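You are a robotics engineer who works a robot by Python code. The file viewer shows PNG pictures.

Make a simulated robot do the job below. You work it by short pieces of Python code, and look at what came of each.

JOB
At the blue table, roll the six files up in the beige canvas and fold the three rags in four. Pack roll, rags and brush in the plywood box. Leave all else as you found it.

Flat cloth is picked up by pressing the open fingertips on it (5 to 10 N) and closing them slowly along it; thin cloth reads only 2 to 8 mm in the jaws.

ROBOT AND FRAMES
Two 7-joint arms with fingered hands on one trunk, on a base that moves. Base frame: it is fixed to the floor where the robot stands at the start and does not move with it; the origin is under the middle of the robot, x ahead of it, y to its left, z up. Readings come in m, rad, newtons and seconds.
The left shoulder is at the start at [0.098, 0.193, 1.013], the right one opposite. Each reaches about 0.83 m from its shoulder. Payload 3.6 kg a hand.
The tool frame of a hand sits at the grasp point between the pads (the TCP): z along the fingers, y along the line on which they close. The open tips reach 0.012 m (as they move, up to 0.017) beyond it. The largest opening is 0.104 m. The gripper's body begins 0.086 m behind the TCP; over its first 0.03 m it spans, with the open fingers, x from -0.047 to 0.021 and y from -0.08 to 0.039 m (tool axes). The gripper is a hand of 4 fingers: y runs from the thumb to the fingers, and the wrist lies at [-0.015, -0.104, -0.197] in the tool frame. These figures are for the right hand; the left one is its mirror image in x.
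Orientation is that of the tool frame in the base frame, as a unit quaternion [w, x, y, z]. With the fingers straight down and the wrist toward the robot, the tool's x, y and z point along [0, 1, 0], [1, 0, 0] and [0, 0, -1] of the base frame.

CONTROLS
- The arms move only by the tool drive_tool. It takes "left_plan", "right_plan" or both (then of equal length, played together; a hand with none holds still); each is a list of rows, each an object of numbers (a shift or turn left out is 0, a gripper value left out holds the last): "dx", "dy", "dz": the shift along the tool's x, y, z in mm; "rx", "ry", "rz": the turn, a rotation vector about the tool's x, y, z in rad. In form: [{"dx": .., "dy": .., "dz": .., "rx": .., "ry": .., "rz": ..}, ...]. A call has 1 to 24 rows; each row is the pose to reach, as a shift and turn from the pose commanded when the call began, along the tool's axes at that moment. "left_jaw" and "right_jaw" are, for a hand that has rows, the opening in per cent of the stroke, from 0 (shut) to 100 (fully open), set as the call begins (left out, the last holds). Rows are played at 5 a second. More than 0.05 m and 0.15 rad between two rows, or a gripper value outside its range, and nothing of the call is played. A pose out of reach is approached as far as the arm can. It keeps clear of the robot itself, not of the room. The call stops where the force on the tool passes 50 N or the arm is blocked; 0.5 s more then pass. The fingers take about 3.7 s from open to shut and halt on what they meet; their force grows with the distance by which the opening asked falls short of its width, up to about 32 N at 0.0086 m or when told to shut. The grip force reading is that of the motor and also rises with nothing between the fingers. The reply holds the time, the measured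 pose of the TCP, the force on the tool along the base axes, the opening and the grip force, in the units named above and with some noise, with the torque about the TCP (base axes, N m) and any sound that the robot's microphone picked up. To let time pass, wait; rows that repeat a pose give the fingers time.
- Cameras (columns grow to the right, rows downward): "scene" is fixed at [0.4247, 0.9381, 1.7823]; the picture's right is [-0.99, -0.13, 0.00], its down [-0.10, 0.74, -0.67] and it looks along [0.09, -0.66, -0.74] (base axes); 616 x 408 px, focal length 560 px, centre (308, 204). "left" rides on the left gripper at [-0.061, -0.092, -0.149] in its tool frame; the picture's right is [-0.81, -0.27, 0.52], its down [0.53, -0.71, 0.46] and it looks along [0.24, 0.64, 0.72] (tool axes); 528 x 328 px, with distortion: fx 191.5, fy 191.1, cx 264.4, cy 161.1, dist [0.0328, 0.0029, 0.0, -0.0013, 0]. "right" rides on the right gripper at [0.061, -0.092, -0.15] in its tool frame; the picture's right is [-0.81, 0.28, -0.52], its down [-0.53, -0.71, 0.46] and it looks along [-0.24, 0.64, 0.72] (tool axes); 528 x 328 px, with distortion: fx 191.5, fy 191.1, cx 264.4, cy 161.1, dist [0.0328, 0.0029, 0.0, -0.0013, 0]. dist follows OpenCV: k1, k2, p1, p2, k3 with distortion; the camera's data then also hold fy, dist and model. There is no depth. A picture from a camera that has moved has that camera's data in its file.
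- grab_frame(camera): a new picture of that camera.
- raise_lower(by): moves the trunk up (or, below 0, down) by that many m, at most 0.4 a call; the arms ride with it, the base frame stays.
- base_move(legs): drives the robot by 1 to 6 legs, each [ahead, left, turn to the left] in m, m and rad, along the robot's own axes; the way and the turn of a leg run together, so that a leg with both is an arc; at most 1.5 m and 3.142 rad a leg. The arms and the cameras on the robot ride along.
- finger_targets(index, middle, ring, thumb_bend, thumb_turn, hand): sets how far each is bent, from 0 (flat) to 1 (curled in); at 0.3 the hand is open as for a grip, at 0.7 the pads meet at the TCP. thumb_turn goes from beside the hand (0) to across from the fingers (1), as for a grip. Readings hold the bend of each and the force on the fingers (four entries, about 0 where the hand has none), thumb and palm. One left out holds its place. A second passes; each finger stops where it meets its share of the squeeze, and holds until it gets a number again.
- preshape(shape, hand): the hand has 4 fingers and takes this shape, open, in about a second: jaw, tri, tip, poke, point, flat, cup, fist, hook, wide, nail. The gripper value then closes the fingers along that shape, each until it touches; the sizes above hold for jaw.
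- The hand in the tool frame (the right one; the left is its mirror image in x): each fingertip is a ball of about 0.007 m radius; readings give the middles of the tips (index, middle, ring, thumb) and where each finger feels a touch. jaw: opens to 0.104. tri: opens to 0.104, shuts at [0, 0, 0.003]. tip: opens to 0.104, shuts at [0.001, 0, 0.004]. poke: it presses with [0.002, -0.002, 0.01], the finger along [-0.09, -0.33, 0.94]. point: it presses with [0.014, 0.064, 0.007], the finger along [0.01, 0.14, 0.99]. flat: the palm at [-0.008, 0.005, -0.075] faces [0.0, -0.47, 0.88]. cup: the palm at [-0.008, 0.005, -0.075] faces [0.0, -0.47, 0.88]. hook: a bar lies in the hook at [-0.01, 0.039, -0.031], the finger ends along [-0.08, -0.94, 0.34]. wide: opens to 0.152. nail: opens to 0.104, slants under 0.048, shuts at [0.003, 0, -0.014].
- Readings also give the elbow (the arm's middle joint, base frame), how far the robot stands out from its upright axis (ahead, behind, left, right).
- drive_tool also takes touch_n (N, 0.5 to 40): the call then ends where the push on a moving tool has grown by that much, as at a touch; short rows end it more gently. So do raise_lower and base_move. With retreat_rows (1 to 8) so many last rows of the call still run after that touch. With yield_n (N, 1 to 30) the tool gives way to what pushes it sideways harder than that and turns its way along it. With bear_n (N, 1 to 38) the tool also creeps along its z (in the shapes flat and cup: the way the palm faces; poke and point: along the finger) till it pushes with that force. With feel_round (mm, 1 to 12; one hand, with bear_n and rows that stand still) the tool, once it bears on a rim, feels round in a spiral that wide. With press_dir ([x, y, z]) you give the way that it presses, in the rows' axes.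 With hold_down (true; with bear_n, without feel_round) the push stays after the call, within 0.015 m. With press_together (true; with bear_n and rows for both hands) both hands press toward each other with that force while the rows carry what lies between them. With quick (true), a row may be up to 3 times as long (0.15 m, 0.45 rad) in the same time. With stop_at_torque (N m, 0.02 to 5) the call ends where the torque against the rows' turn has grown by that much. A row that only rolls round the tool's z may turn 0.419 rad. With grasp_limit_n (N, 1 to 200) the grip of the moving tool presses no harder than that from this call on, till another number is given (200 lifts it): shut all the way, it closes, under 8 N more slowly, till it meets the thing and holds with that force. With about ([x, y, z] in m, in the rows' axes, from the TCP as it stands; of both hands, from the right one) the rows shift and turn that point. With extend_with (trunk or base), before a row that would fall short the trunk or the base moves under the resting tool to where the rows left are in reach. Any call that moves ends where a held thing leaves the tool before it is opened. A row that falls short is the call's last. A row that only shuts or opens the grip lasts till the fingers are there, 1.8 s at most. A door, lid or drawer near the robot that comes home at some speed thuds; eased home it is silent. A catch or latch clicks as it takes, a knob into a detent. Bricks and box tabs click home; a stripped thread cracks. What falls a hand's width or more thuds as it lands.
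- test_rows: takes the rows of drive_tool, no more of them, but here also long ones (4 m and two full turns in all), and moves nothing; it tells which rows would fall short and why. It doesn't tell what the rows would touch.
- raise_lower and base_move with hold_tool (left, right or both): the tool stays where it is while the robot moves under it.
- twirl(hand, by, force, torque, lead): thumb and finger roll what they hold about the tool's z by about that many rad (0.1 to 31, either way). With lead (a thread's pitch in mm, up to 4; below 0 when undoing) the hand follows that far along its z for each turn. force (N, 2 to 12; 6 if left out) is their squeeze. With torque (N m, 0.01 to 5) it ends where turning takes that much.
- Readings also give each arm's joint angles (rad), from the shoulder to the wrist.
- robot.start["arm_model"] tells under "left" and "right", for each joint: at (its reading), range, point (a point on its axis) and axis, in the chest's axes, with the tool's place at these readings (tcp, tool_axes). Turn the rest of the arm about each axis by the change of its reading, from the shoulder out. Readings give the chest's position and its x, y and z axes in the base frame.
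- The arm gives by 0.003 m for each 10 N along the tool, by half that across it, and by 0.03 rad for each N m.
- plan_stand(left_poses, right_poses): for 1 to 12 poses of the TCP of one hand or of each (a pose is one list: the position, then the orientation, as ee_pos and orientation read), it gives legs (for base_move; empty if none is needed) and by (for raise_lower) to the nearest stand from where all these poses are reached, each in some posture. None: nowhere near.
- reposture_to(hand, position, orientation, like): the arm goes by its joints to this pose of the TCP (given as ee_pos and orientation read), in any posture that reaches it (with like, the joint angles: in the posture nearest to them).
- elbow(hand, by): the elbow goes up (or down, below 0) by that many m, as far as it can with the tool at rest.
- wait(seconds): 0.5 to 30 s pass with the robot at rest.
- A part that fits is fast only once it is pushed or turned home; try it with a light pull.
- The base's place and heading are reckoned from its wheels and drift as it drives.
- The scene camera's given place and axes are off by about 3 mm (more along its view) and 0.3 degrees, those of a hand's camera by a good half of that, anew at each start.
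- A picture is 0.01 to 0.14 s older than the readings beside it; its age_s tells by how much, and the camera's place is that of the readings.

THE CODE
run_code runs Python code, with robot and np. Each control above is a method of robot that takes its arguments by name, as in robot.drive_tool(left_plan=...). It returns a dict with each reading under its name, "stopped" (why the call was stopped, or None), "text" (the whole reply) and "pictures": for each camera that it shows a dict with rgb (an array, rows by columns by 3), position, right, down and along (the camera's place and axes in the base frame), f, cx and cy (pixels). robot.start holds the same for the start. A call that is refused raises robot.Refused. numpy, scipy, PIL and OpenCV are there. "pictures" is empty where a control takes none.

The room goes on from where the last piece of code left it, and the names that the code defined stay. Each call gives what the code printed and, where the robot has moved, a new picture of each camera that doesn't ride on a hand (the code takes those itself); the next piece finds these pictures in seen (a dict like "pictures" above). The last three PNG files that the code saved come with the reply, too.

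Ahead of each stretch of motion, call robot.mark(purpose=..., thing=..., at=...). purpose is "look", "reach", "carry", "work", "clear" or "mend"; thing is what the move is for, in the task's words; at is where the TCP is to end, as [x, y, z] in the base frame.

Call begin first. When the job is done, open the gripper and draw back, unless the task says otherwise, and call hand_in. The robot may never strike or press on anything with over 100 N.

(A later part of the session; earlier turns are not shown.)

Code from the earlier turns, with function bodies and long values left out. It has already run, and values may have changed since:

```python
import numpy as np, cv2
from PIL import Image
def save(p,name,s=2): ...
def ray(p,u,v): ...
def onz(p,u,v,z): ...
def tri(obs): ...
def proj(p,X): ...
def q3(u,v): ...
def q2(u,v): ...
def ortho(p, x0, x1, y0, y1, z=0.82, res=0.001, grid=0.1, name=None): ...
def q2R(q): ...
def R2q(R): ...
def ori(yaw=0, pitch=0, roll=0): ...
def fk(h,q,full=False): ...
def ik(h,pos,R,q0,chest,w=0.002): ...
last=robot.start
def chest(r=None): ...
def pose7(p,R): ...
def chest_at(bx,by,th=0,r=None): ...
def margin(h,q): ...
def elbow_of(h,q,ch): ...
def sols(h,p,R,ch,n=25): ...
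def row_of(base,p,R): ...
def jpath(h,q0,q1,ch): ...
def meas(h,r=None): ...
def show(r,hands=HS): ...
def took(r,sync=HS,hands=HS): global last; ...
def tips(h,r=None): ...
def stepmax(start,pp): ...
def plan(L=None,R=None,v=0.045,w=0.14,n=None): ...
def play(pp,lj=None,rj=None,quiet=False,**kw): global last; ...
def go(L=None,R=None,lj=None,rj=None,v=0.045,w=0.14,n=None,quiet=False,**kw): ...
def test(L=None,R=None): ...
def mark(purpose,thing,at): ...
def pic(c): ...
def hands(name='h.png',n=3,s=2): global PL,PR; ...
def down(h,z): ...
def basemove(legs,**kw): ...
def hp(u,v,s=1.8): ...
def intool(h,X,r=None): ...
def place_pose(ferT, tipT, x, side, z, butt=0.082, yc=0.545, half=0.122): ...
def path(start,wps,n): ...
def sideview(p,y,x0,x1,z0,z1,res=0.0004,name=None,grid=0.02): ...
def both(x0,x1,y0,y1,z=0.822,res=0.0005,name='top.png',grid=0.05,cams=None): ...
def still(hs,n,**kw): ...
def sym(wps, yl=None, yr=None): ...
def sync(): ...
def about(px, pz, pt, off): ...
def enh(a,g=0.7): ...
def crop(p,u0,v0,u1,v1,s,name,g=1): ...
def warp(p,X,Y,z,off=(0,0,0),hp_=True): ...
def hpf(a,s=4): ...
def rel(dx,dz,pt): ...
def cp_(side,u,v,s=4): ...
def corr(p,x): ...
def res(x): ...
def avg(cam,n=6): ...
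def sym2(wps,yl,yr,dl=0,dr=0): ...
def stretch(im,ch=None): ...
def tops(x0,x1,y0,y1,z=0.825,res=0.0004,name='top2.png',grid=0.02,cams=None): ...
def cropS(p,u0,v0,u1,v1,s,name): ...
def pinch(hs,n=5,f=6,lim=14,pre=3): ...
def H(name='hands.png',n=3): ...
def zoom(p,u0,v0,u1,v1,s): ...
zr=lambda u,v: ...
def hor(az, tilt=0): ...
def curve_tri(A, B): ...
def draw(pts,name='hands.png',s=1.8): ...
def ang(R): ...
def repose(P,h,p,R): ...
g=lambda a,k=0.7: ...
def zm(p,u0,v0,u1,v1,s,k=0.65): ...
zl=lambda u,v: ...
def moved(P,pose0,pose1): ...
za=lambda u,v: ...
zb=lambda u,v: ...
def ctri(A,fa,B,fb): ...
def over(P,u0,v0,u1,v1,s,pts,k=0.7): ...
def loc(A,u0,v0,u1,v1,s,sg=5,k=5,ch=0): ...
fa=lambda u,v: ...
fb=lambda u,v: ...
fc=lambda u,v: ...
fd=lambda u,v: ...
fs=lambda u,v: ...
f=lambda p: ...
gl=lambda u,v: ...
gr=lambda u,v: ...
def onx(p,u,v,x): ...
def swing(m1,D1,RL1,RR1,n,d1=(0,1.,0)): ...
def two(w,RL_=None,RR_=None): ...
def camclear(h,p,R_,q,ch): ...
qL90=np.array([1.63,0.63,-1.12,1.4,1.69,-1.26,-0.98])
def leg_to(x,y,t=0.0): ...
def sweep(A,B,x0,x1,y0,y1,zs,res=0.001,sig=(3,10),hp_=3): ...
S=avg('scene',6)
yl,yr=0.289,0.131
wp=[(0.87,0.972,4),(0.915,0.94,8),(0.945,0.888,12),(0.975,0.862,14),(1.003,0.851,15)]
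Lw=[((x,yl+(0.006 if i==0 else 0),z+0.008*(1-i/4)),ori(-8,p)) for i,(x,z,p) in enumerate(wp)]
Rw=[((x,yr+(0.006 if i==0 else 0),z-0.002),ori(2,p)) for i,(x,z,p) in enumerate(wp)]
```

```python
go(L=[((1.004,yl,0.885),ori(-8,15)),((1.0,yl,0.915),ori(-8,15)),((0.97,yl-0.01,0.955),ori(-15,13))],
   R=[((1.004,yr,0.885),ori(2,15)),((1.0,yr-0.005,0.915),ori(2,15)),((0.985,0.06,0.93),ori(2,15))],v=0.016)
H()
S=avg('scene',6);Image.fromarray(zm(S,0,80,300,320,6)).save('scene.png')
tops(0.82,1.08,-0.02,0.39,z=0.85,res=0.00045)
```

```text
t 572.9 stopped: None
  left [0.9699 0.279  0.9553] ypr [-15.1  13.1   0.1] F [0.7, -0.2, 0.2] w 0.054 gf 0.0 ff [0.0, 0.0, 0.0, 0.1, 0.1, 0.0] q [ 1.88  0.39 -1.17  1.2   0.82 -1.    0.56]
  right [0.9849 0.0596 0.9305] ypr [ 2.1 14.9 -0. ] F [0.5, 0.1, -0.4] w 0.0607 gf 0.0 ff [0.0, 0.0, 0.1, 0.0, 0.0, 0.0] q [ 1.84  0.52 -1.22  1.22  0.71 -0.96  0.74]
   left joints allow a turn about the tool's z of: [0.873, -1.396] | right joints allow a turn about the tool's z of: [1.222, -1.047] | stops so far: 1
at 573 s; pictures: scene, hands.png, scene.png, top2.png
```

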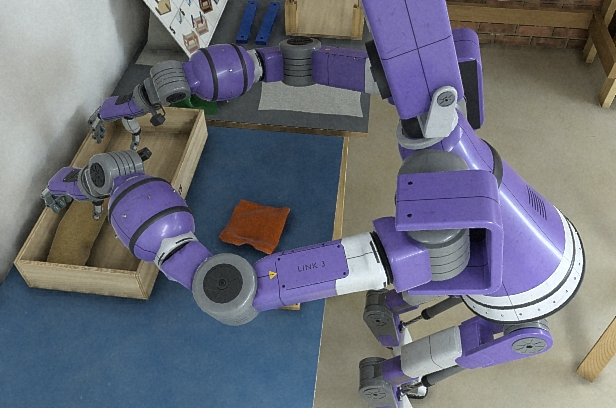

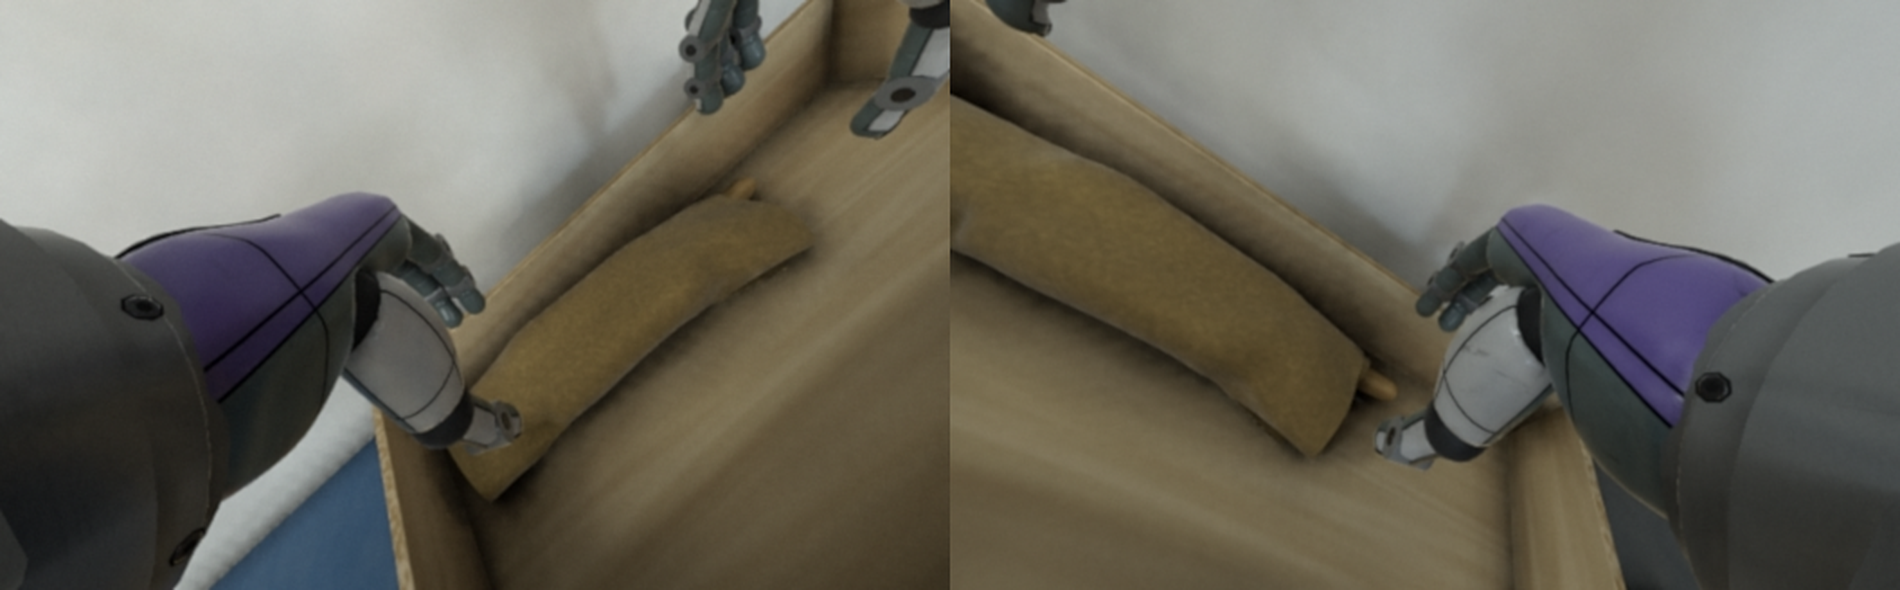

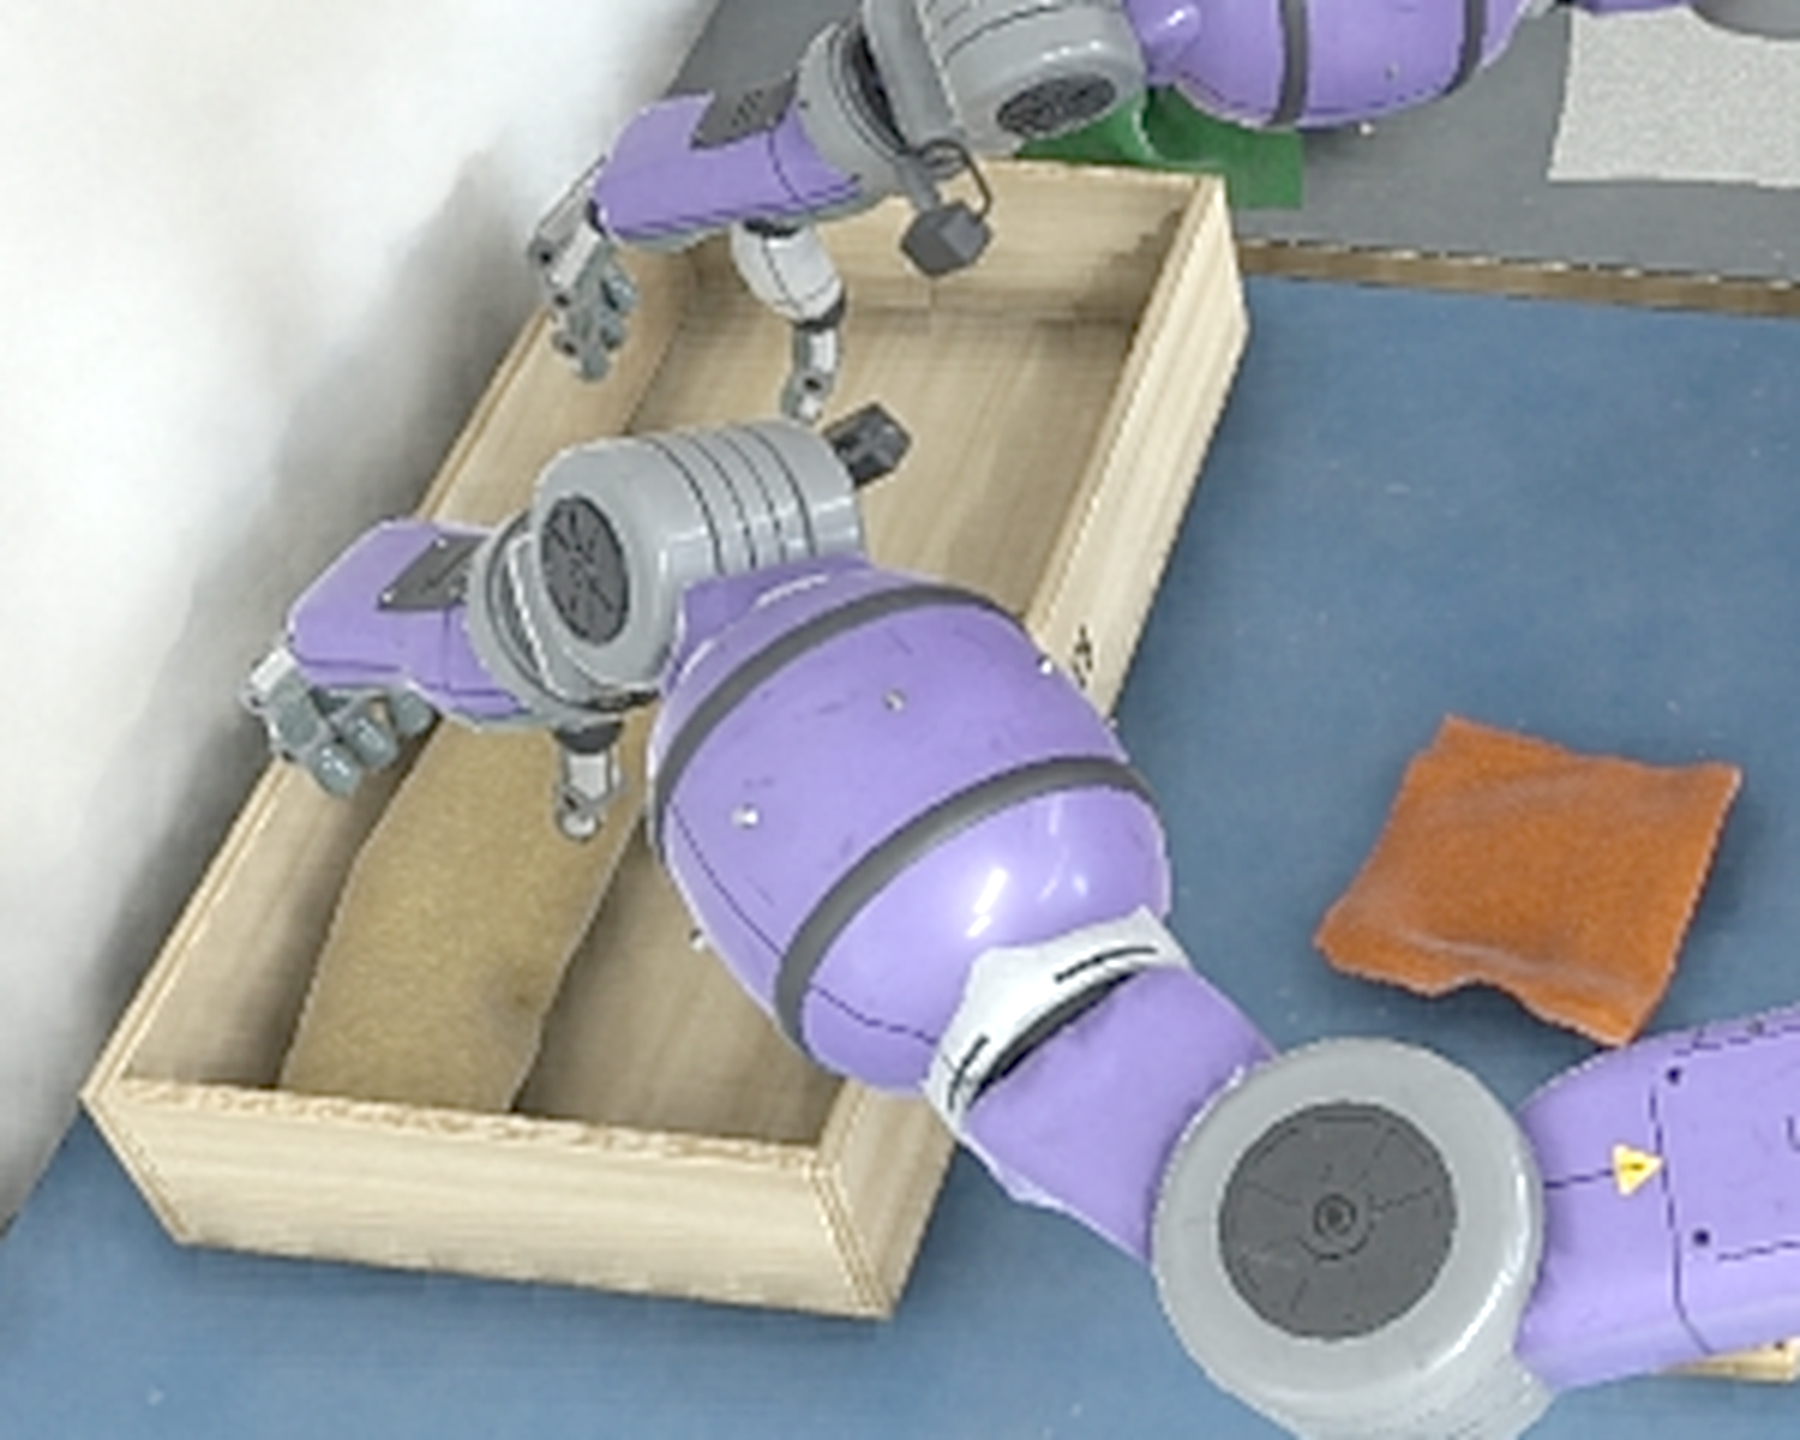

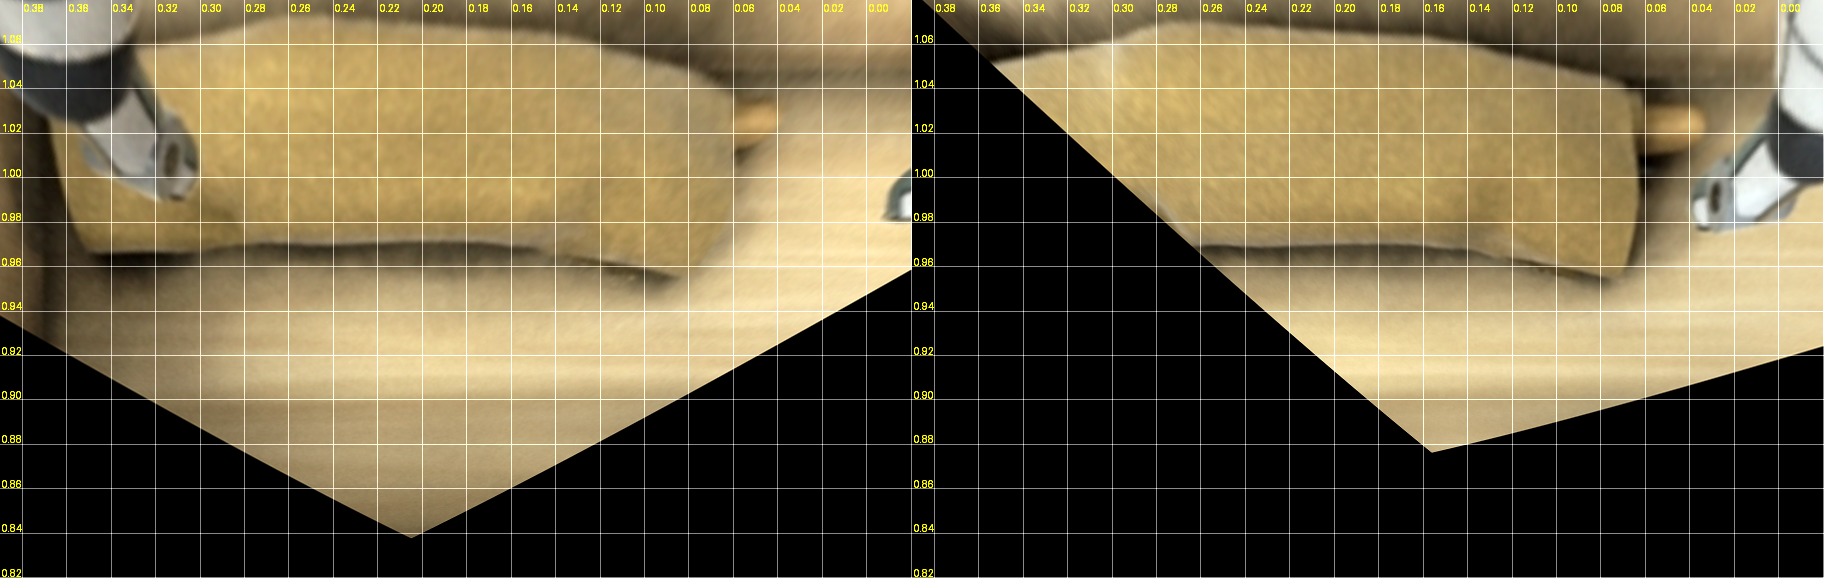

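```python
PL=avg('left',10);PR=avg('right',10)
a=zm(PL,370,80,470,180,9); b=zm(PR,160,170,260,270,9)
Image.fromarray(np.hstack([a,b]).astype(np.uint8)).save('z.png')
print(tri([hp(748,184),hp(1391,393)]))
print(tri([hp(813,243),hp(1313,457)]))
```

```text
(array([1.0357, 0.032 , 0.8349]), [0.0009, 0.0009])
(array([0.9667, 0.0673, 0.8294]), [0.0004, 0.0004])
at 573 s; pictures: z.png
```

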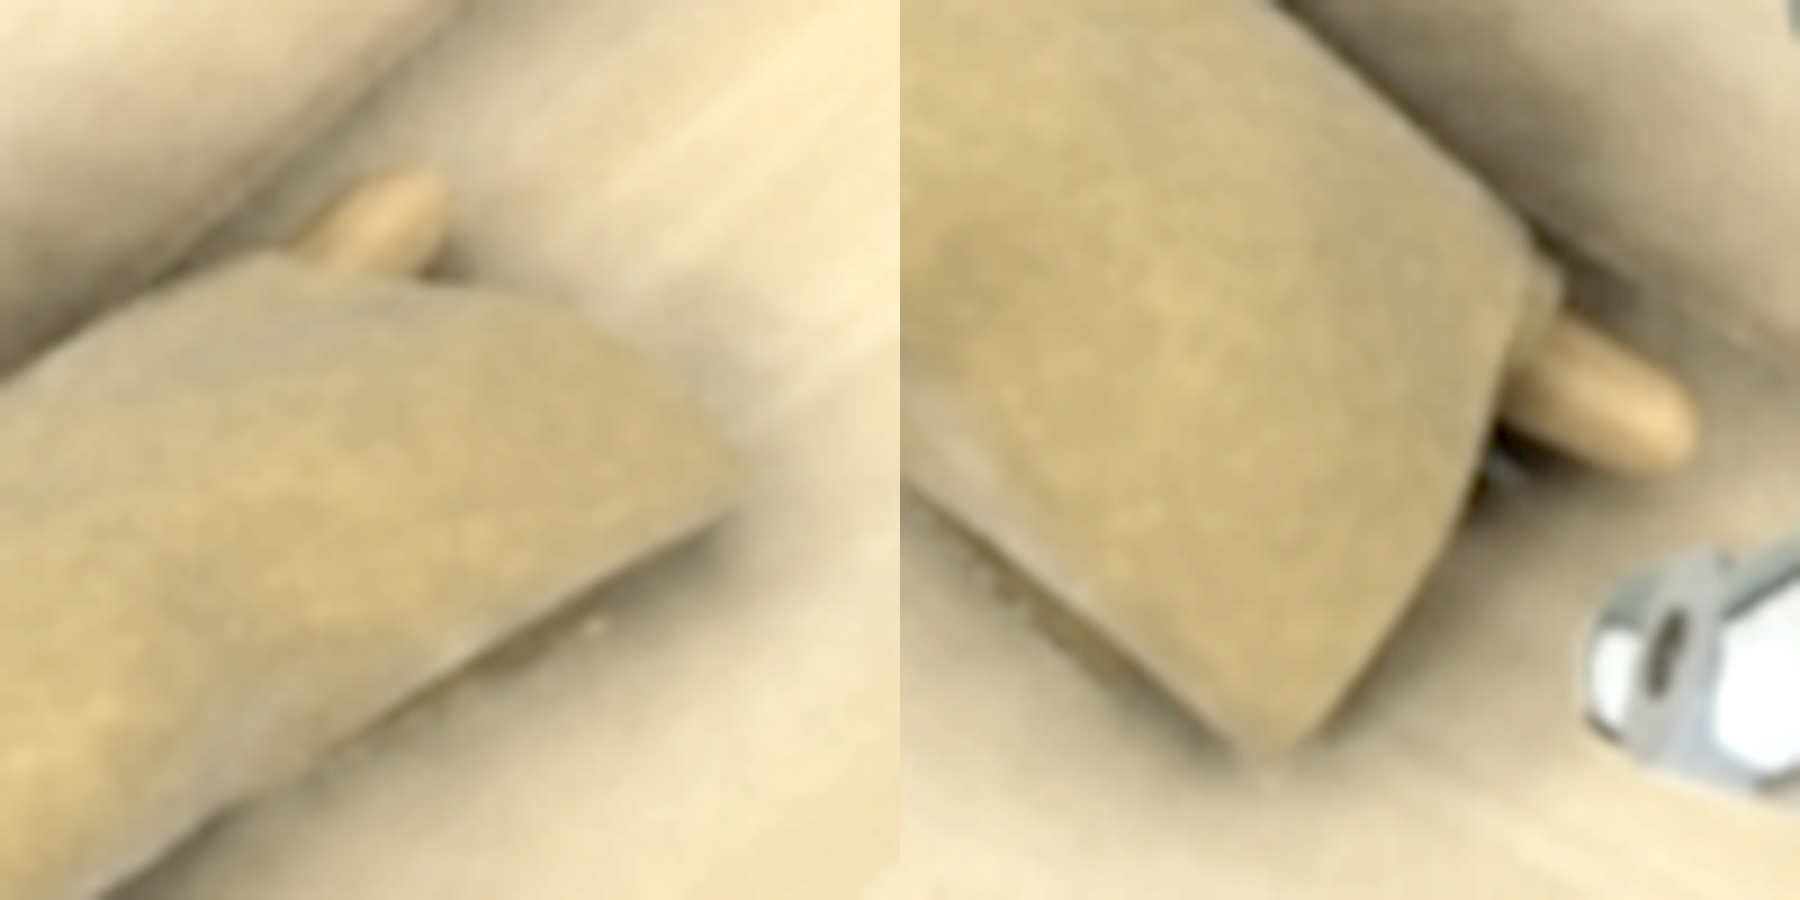

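```python
Rp=ori(0,15)
mark('mend','roll',[1.02,0.052,0.8445])
go(R=[((1.0,0.015,0.915),Rp),((1.012,0.003,0.88),Rp),((1.020,0.003,0.8445),Rp)],rj=12,v=0.014)
H()
print(last['right_fingertips'],last.get('right_touch'))
```

```text
t 575.9 stopped: None
  right [1.0198 0.0024 0.8446] ypr [-0.2 14.9 -0.1] F [0.4, 0.1, -0.3] w 0.0126 gf 0.2 ff [0.0, 0.0, 0.0, 0.1, 0.0, 0.0] q [ 1.76  0.44 -1.23  0.82  0.77 -0.67  0.58]
   right joints allow a turn about the tool's z of: [0.873, -0.175] | stops so far: 1
[[0.0057, 0.0135, 0.0034], [-0.0115, 0.013, 0.0044], [-0.0288, 0.0136, -0.0002], [0.0008, -0.0136, 0.0024]] None
at 576 s; pictures: scene, hands.png
```

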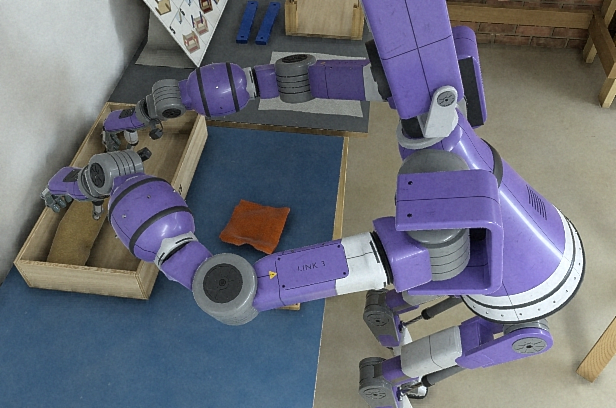

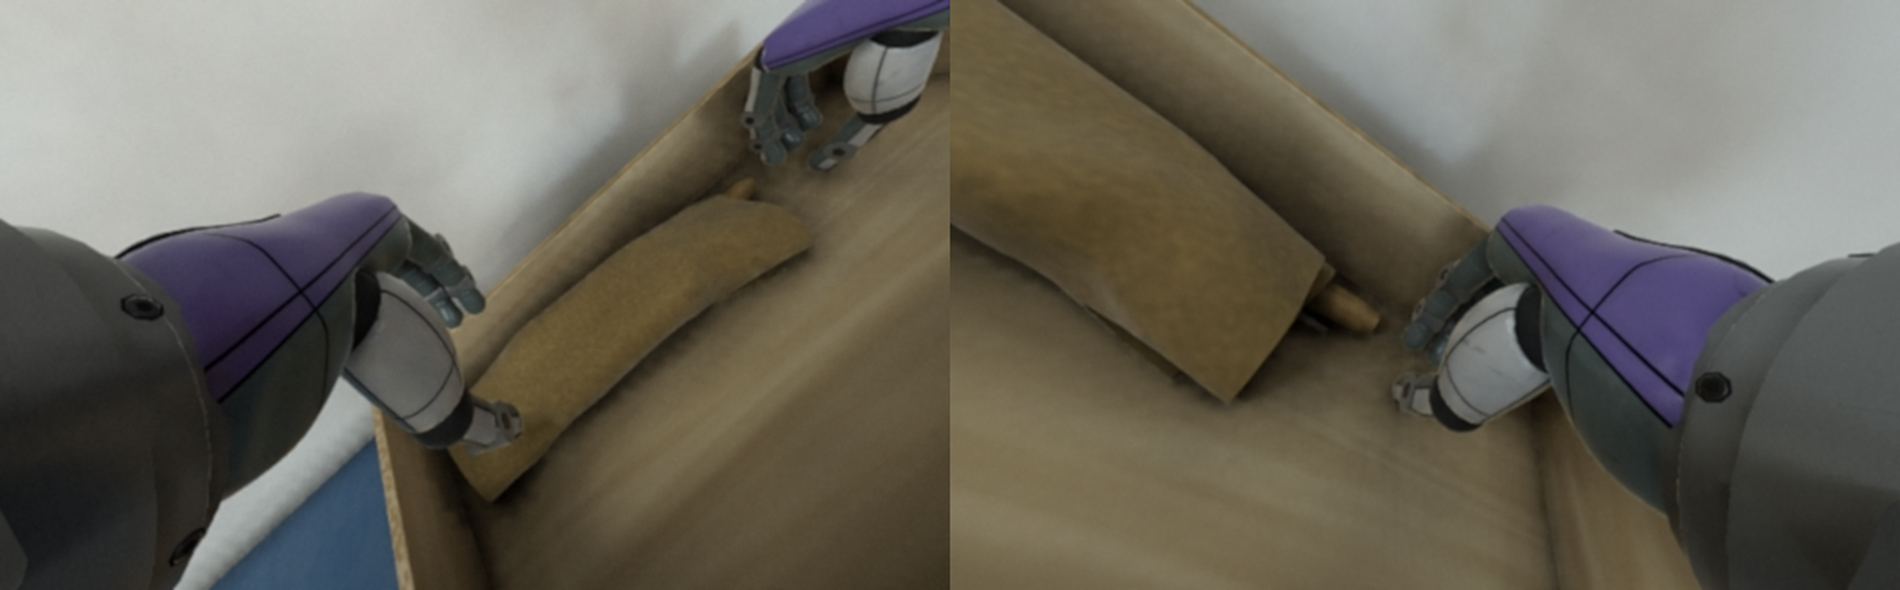

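```python
print(tri([hp(748,184),hp(1375,323)]),[onz(*hp(1326,328),z) for z in (0.83,0.835)])
go(R=[((1.020,0.052,0.8445),Rp)],v=0.006,touch_n=8)
H()
print(last['right_fingertips'],last.get('right_touch'))
```

```text
(array([1.0401, 0.0276, 0.8312]), [0.0, 0.0]) [array([1.0195, 0.0504, 0.83  ]), array([1.0149, 0.0508, 0.835 ])]
t 578.7 stopped: None
  right [1.0196 0.0515 0.8445] ypr [-0.2 14.8 -0.1] F [0.5, -0.4, -0.7] w 0.0141 gf 0.1 ff [0.3, 0.1, 0.1, 0.0, 0.1, 0.0] q [ 1.76  0.36 -1.23  0.84  0.66 -0.72  0.69]
   right joints allow a turn about the tool's z of: [0.873, -0.175] | stops so far: 1
[[0.0061, 0.0123, 0.0036], [-0.0115, 0.013, 0.0044], [-0.0288, 0.0136, -0.0002], [0.0008, -0.0136, 0.0024]] [[0.0102, 0.016, 0.009], None, None, None]
at 579 s; pictures: scene, hands.png
```

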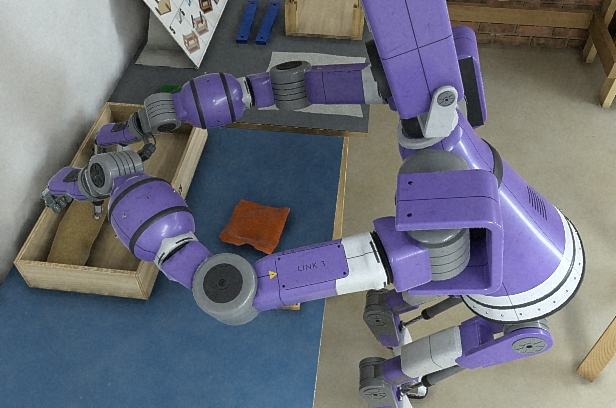

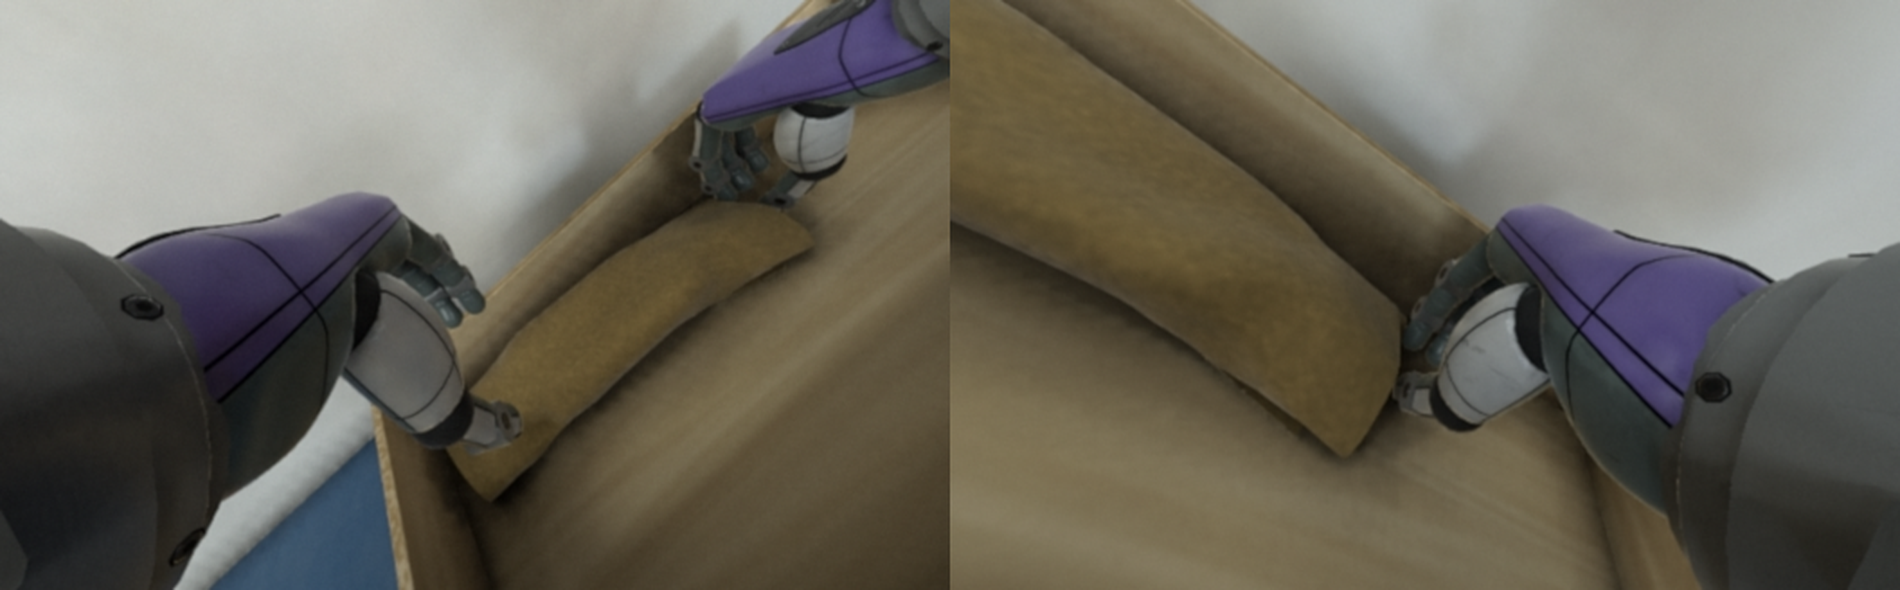

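```python
mark('clear','roll',[0.70,-0.12,0.99])
go(R=[((1.016,0.03,0.848),Rp),((1.0,0.005,0.885),Rp)],v=0.02,quiet=True)
PR=avg('right',8);PL=avg('left',8)
a=zm(PL,370,80,470,180,9); b=zm(PR,140,130,260,250,7.5)
Image.fromarray(np.hstack([a,b]).astype(np.uint8)).save('z.png')
ch=chest(last)
for p_,R_ in [((0.655,0.243,0.837),ori(-99,0,12)),((0.655,0.243,1.0),ori(-99,0,12)),((0.75,0.16,1.05),ori(-92,0,12)),((0.915,0.13,1.05),ori(-90,0,12)),((0.905,0.32,0.847),ori(-90,0,12)),((0.905,0.13,0.95),ori(-90,0,12))]:
    q,e=ik('left',p_,R_,qL90,ch);print(p_,round(e,4),np.round(q,2),camclear('left',p_,R_,q,ch))
```

```text
(0.655, 0.243, 0.837) 0.0 [ 1.46  0.76 -1.15  2.08  1.34 -1.1  -0.64] (0.083, -0.036)
(0.655, 0.243, 1.0) 0.0 [ 1.83  0.73 -1.02  2.11  1.66 -1.32 -0.46] (0.079, -0.044)
(0.75, 0.16, 1.05) 0.0 [ 2.02  0.37 -1.09  1.62  1.58 -1.35 -0.44] (0.079, -0.045)
(0.915, 0.13, 1.05) 0.0082 [ 2.25 -0.2  -1.1   0.2   1.69 -1.34 -1.24] (0.059, -0.069)
(0.905, 0.32, 0.847) 0.0001 [ 1.78  0.37 -1.09  0.8   1.68 -1.22 -1.38] (0.07, -0.058)
(0.905, 0.13, 0.95) 0.0002 [ 2.02 -0.07 -1.15  0.52  1.63 -1.22 -1.15] (0.07, -0.058)
at 581 s; pictures: scene, z.png
```

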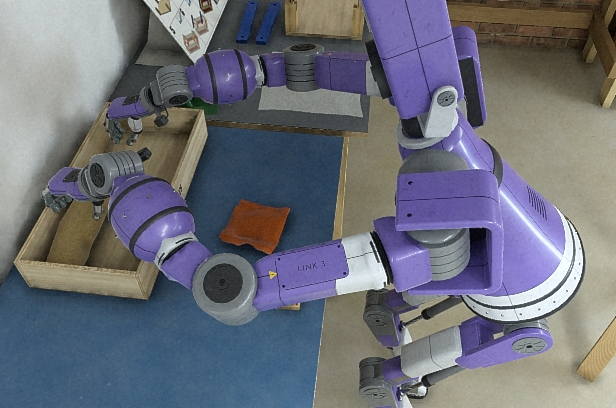

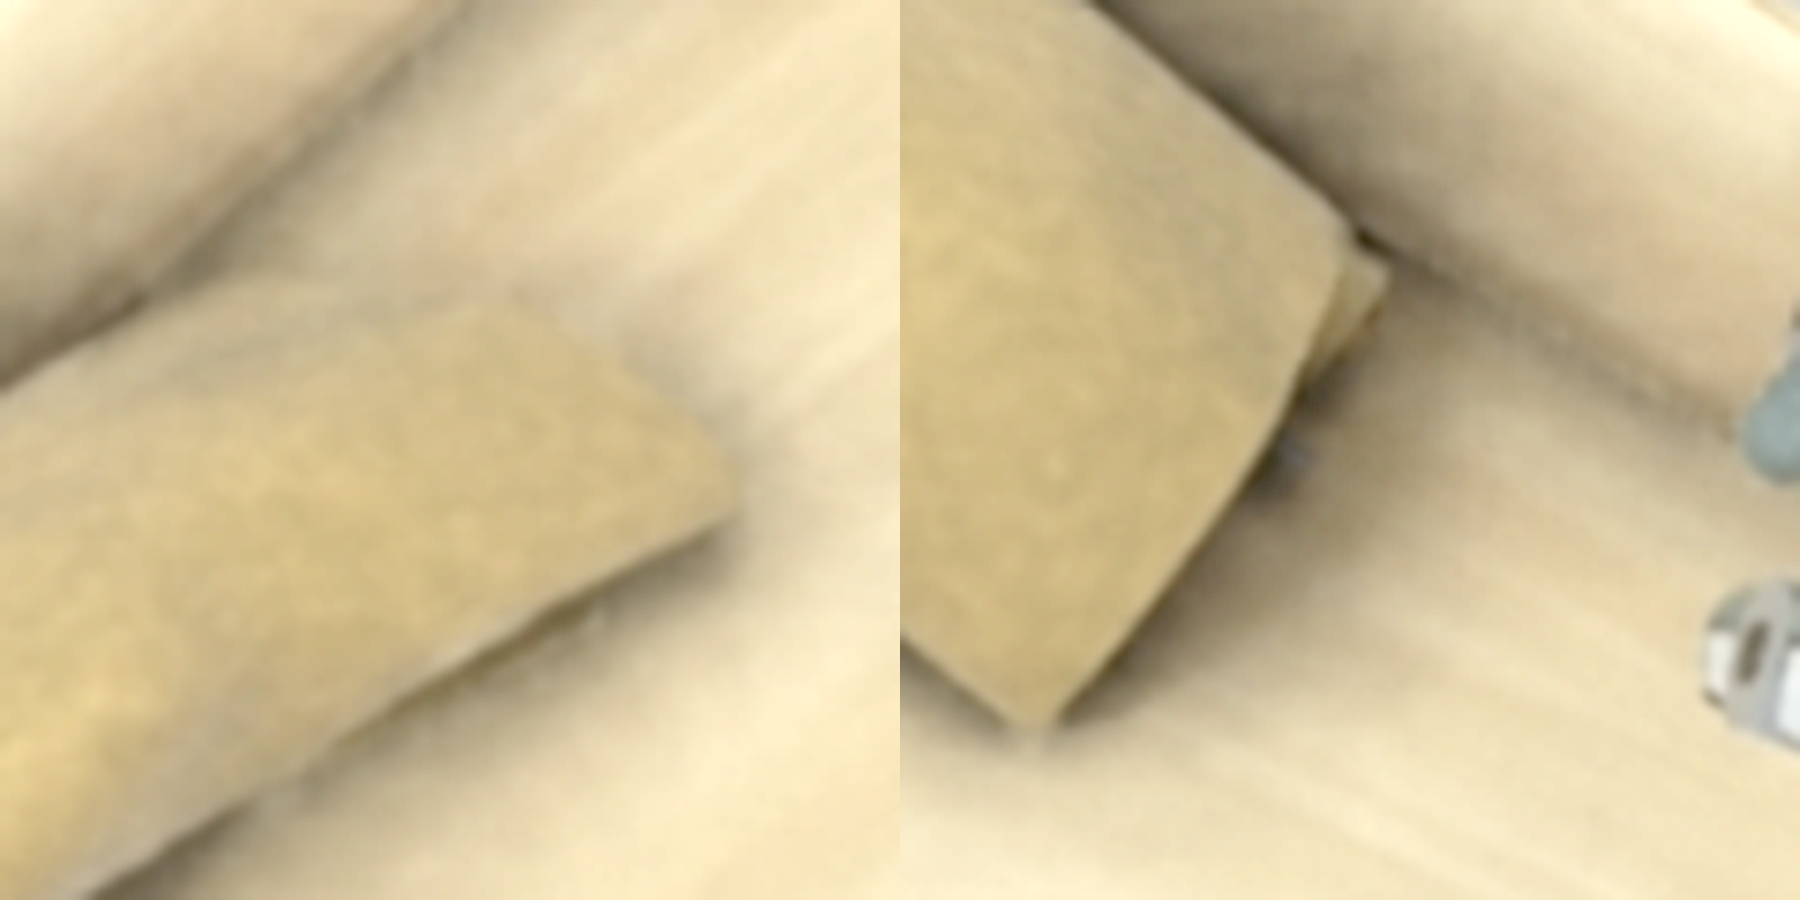

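```python
for ln in (15,18,20):
  for p_,yw in [((0.655,0.243,0.837),-99),((0.655,0.243,1.0),-99),((0.915,0.14,1.05),-90),((0.905,0.32,0.847),-90),((0.905,0.13,0.95),-90)]:
    R_=ori(yw,0,ln);q,e=ik('left',p_,R_,qL90,ch);print(ln,p_,round(e,4),np.round(q,2),camclear('left',p_,R_,q,ch))
print(ori(-99,0,18))
S=avg('scene',6)
ortho(S,0.56,0.78,0.08,0.30,z=0.83,res=0.0003,grid=0.02,name='top2.png')
```

```text
15 (0.655, 0.243, 0.837) 0.0 [ 1.44  0.77 -1.13  2.12  1.28 -1.08 -0.63] (0.084, -0.034)
15 (0.655, 0.243, 1.0) 0.0 [ 1.81  0.74 -1.01  2.16  1.61 -1.3  -0.45] (0.08, -0.043)
15 (0.915, 0.14, 1.05) 0.0005 [ 2.23 -0.14 -1.11  0.32  1.67 -1.33 -1.21] (0.062, -0.066)
15 (0.905, 0.32, 0.847) 0.0 [ 1.75  0.42 -1.09  0.91  1.65 -1.17 -1.36] (0.073, -0.054)
15 (0.905, 0.13, 0.95) 0.0001 [ 1.99 -0.01 -1.16  0.68  1.58 -1.17 -1.08] (0.073, -0.054)
18 (0.655, 0.243, 0.837) 0.0 [ 1.4   0.78 -1.12  2.16  1.21 -1.06 -0.63] (0.085, -0.032)
18 (0.655, 0.243, 1.0) 0.0 [ 1.8   0.75 -0.99  2.2   1.56 -1.29 -0.45] (0.081, -0.041)
18 (0.915, 0.14, 1.05) 0.0001 [ 2.18 -0.04 -1.13  0.57  1.63 -1.28 -1.1 ] (0.066, -0.062)
18 (0.905, 0.32, 0.847) 0.0 [ 1.72  0.45 -1.09  0.99  1.63 -1.12 -1.34] (0.075, -0.05)
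18 (0.905, 0.13, 0.95) 0.0001 [ 1.97  0.04 -1.17  0.8   1.54 -1.12 -1.03] (0.076, -0.05)
20 (0.655, 0.243, 0.837) 0.0 [ 1.38  0.79 -1.11  2.18  1.17 -1.05 -0.63] (0.085, -0.031)
20 (0.655, 0.243, 1.0) 0.0 [ 1.78  0.76 -0.98  2.22  1.53 -1.28 -0.45] (0.081, -0.04)
20 (0.915, 0.14, 1.05) 0.0001 [ 2.16  0.01 -1.13  0.67  1.6  -1.25 -1.06] (0.069, -0.059)
20 (0.905, 0.32, 0.847) 0.0 [ 1.71  0.48 -1.09  1.04  1.61 -1.08 -1.33] (0.077, -0.048)
20 (0.905, 0.13, 0.95) 0.0 [ 1.96  0.07 -1.18  0.87  1.51 -1.1  -1.  ] (0.078, -0.047)
[[ 0.9393 -0.1564  0.3052]
 [-0.1488 -0.9877 -0.0483]
 [ 0.309   0.     -0.9511]]
at 581 s; pictures: top2.png
```

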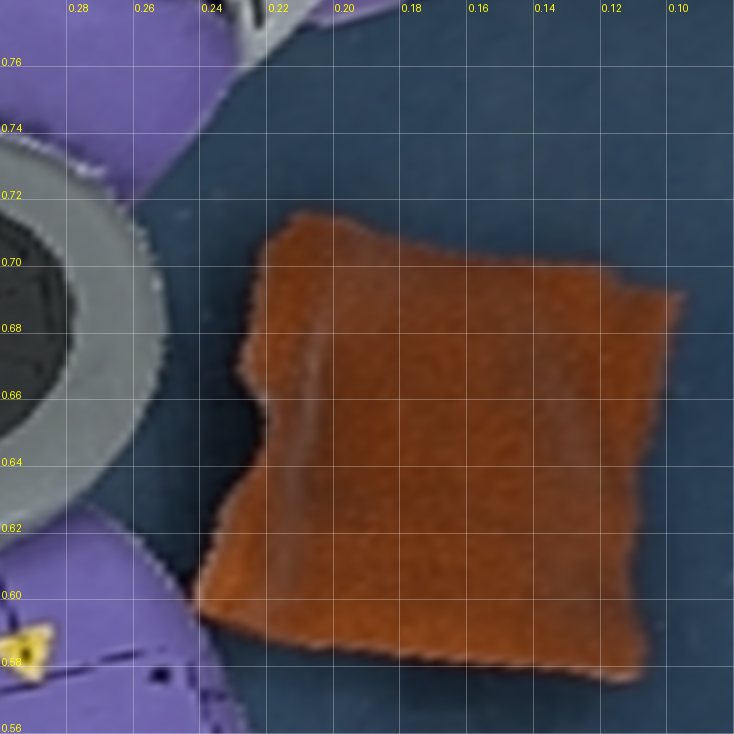

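```python
LN=16
Ro=ori(-98,0,LN)
mark('reach','orange rag',[0.654,0.24,0.838])
go(L=[((0.90,0.275,0.965),ori(-35,9,4)),((0.78,0.265,0.955),ori(-68,4,10)),((0.675,0.25,0.915),ori(-94,0,15)),((0.654,0.245,0.875),Ro)],
   R=[((0.975,0.0,0.945),ori(2,13)),((0.86,-0.05,0.985),ori(15,7)),((0.72,-0.11,0.99),ori(35,0))],lj=30,rj=45)
H()
tops(0.56,0.78,0.06,0.32,z=0.83,res=0.0003)
```

```text
t 584.0 stopped: None
  left [0.6539 0.2447 0.8747] ypr [-97.9  -0.2  15.8] F [0.5, 0.5, 0.1] w 0.0303 gf 0.1 ff [0.0, 0.0, 0.0, 0.0, 0.0, 0.0] q [ 1.64  0.82 -1.26  2.18  1.34 -1.02 -0.52]
  right [ 0.7195 -0.1101  0.9901] ypr [35.1 -0.   0. ] F [0.9, 0.3, -0.5] w 0.0462 gf 0.0 ff [0.1, 0.0, 0.1, 0.0, 0.0, 0.0] q [ 1.75  1.43 -1.    1.9   1.7  -1.15 -0.17]
   left joints allow a turn about the tool's z of: [3.316, -2.793] | right joints allow a turn about the tool's z of: [3.142, -2.793] | stops so far: 1
at 584 s; pictures: scene, hands.png, top2.png
```

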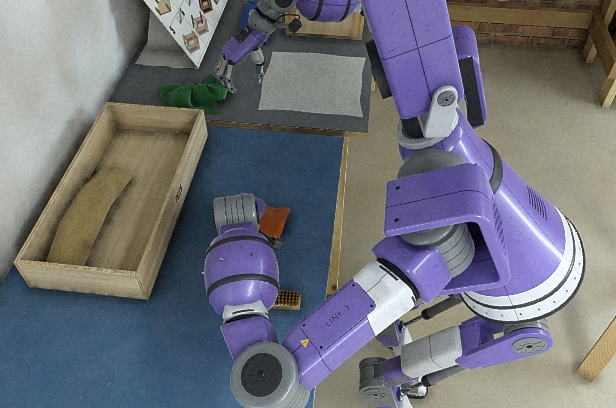

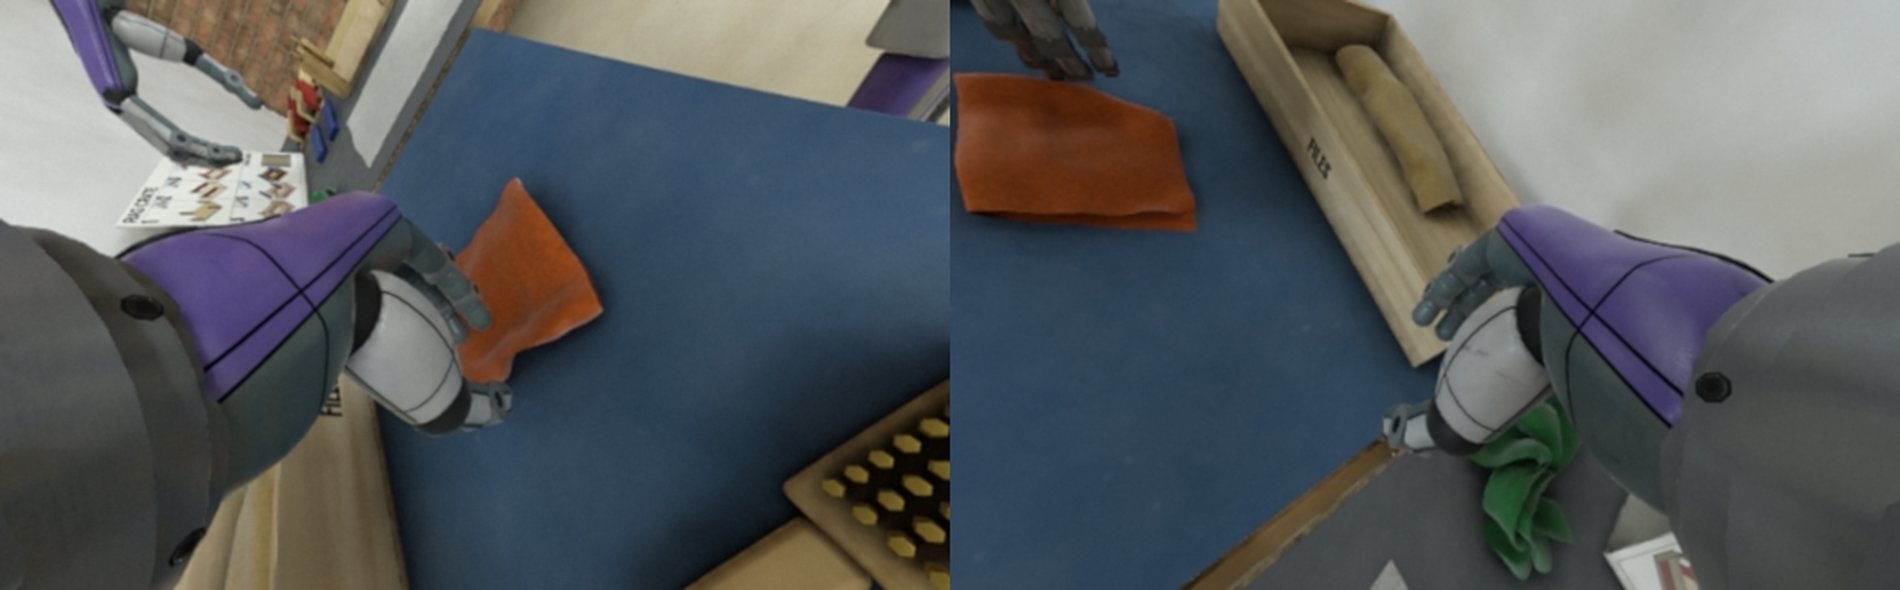

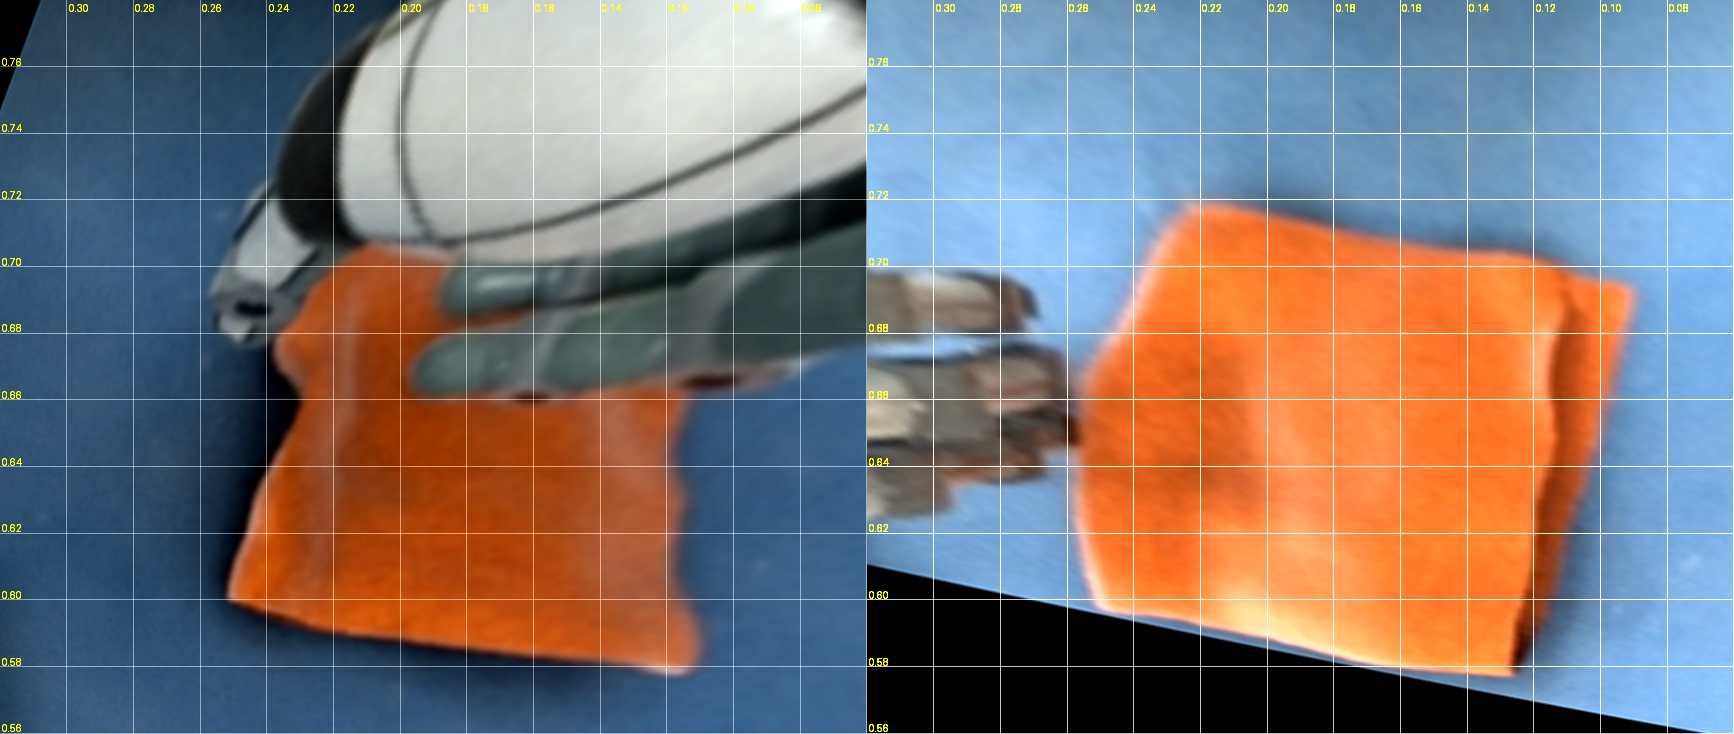

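```python
pg=np.array([0.653,0.237,0.8365])
go(L=[(pg+[0,0.001,0.018],Ro),(pg,Ro)],v=0.014)
for k in range(3):
    r=still(['left'],6,bear_n=4,grasp_limit_n=28,lj=0)
    if not r['stopped']: break
print(last['left_fingertips'])
H()
```

```text
t 585.3 stopped: None
  left [0.6529 0.2371 0.8367] ypr [-97.7  -0.1  15.7] F [1.2, 0.1, 0.2] w 0.0303 gf 0.1 ff [0.0, 0.0, 0.0, 0.0, 0.1, 0.0] q [ 1.59  0.8  -1.33  2.14  1.25 -0.96 -0.53]
   left joints allow a turn about the tool's z of: [4.189, -2.793] | stops so far: 1
t 588.6 stopped: None
  left [0.6538 0.2363 0.8331] ypr [-97.9  -0.2  15.8] F [0.2, 1.0, 2.7] w 0.0 gf 28.0 ff [0.0, 0.1, 0.0, 0.0, 0.0, 0.0] q [ 1.58  0.79 -1.33  2.13  1.25 -0.95 -0.53]
   left joints allow a turn about the tool's z of: [4.014, -2.793] | stops so far: 1
[[-0.0064, -0.0043, 0.0021], [0.011, 0.0032, 0.0046], [0.0284, -0.0002, -0.0002], [0.0013, 0.0057, -0.0019]]
at 589 s; pictures: scene, hands.png
```

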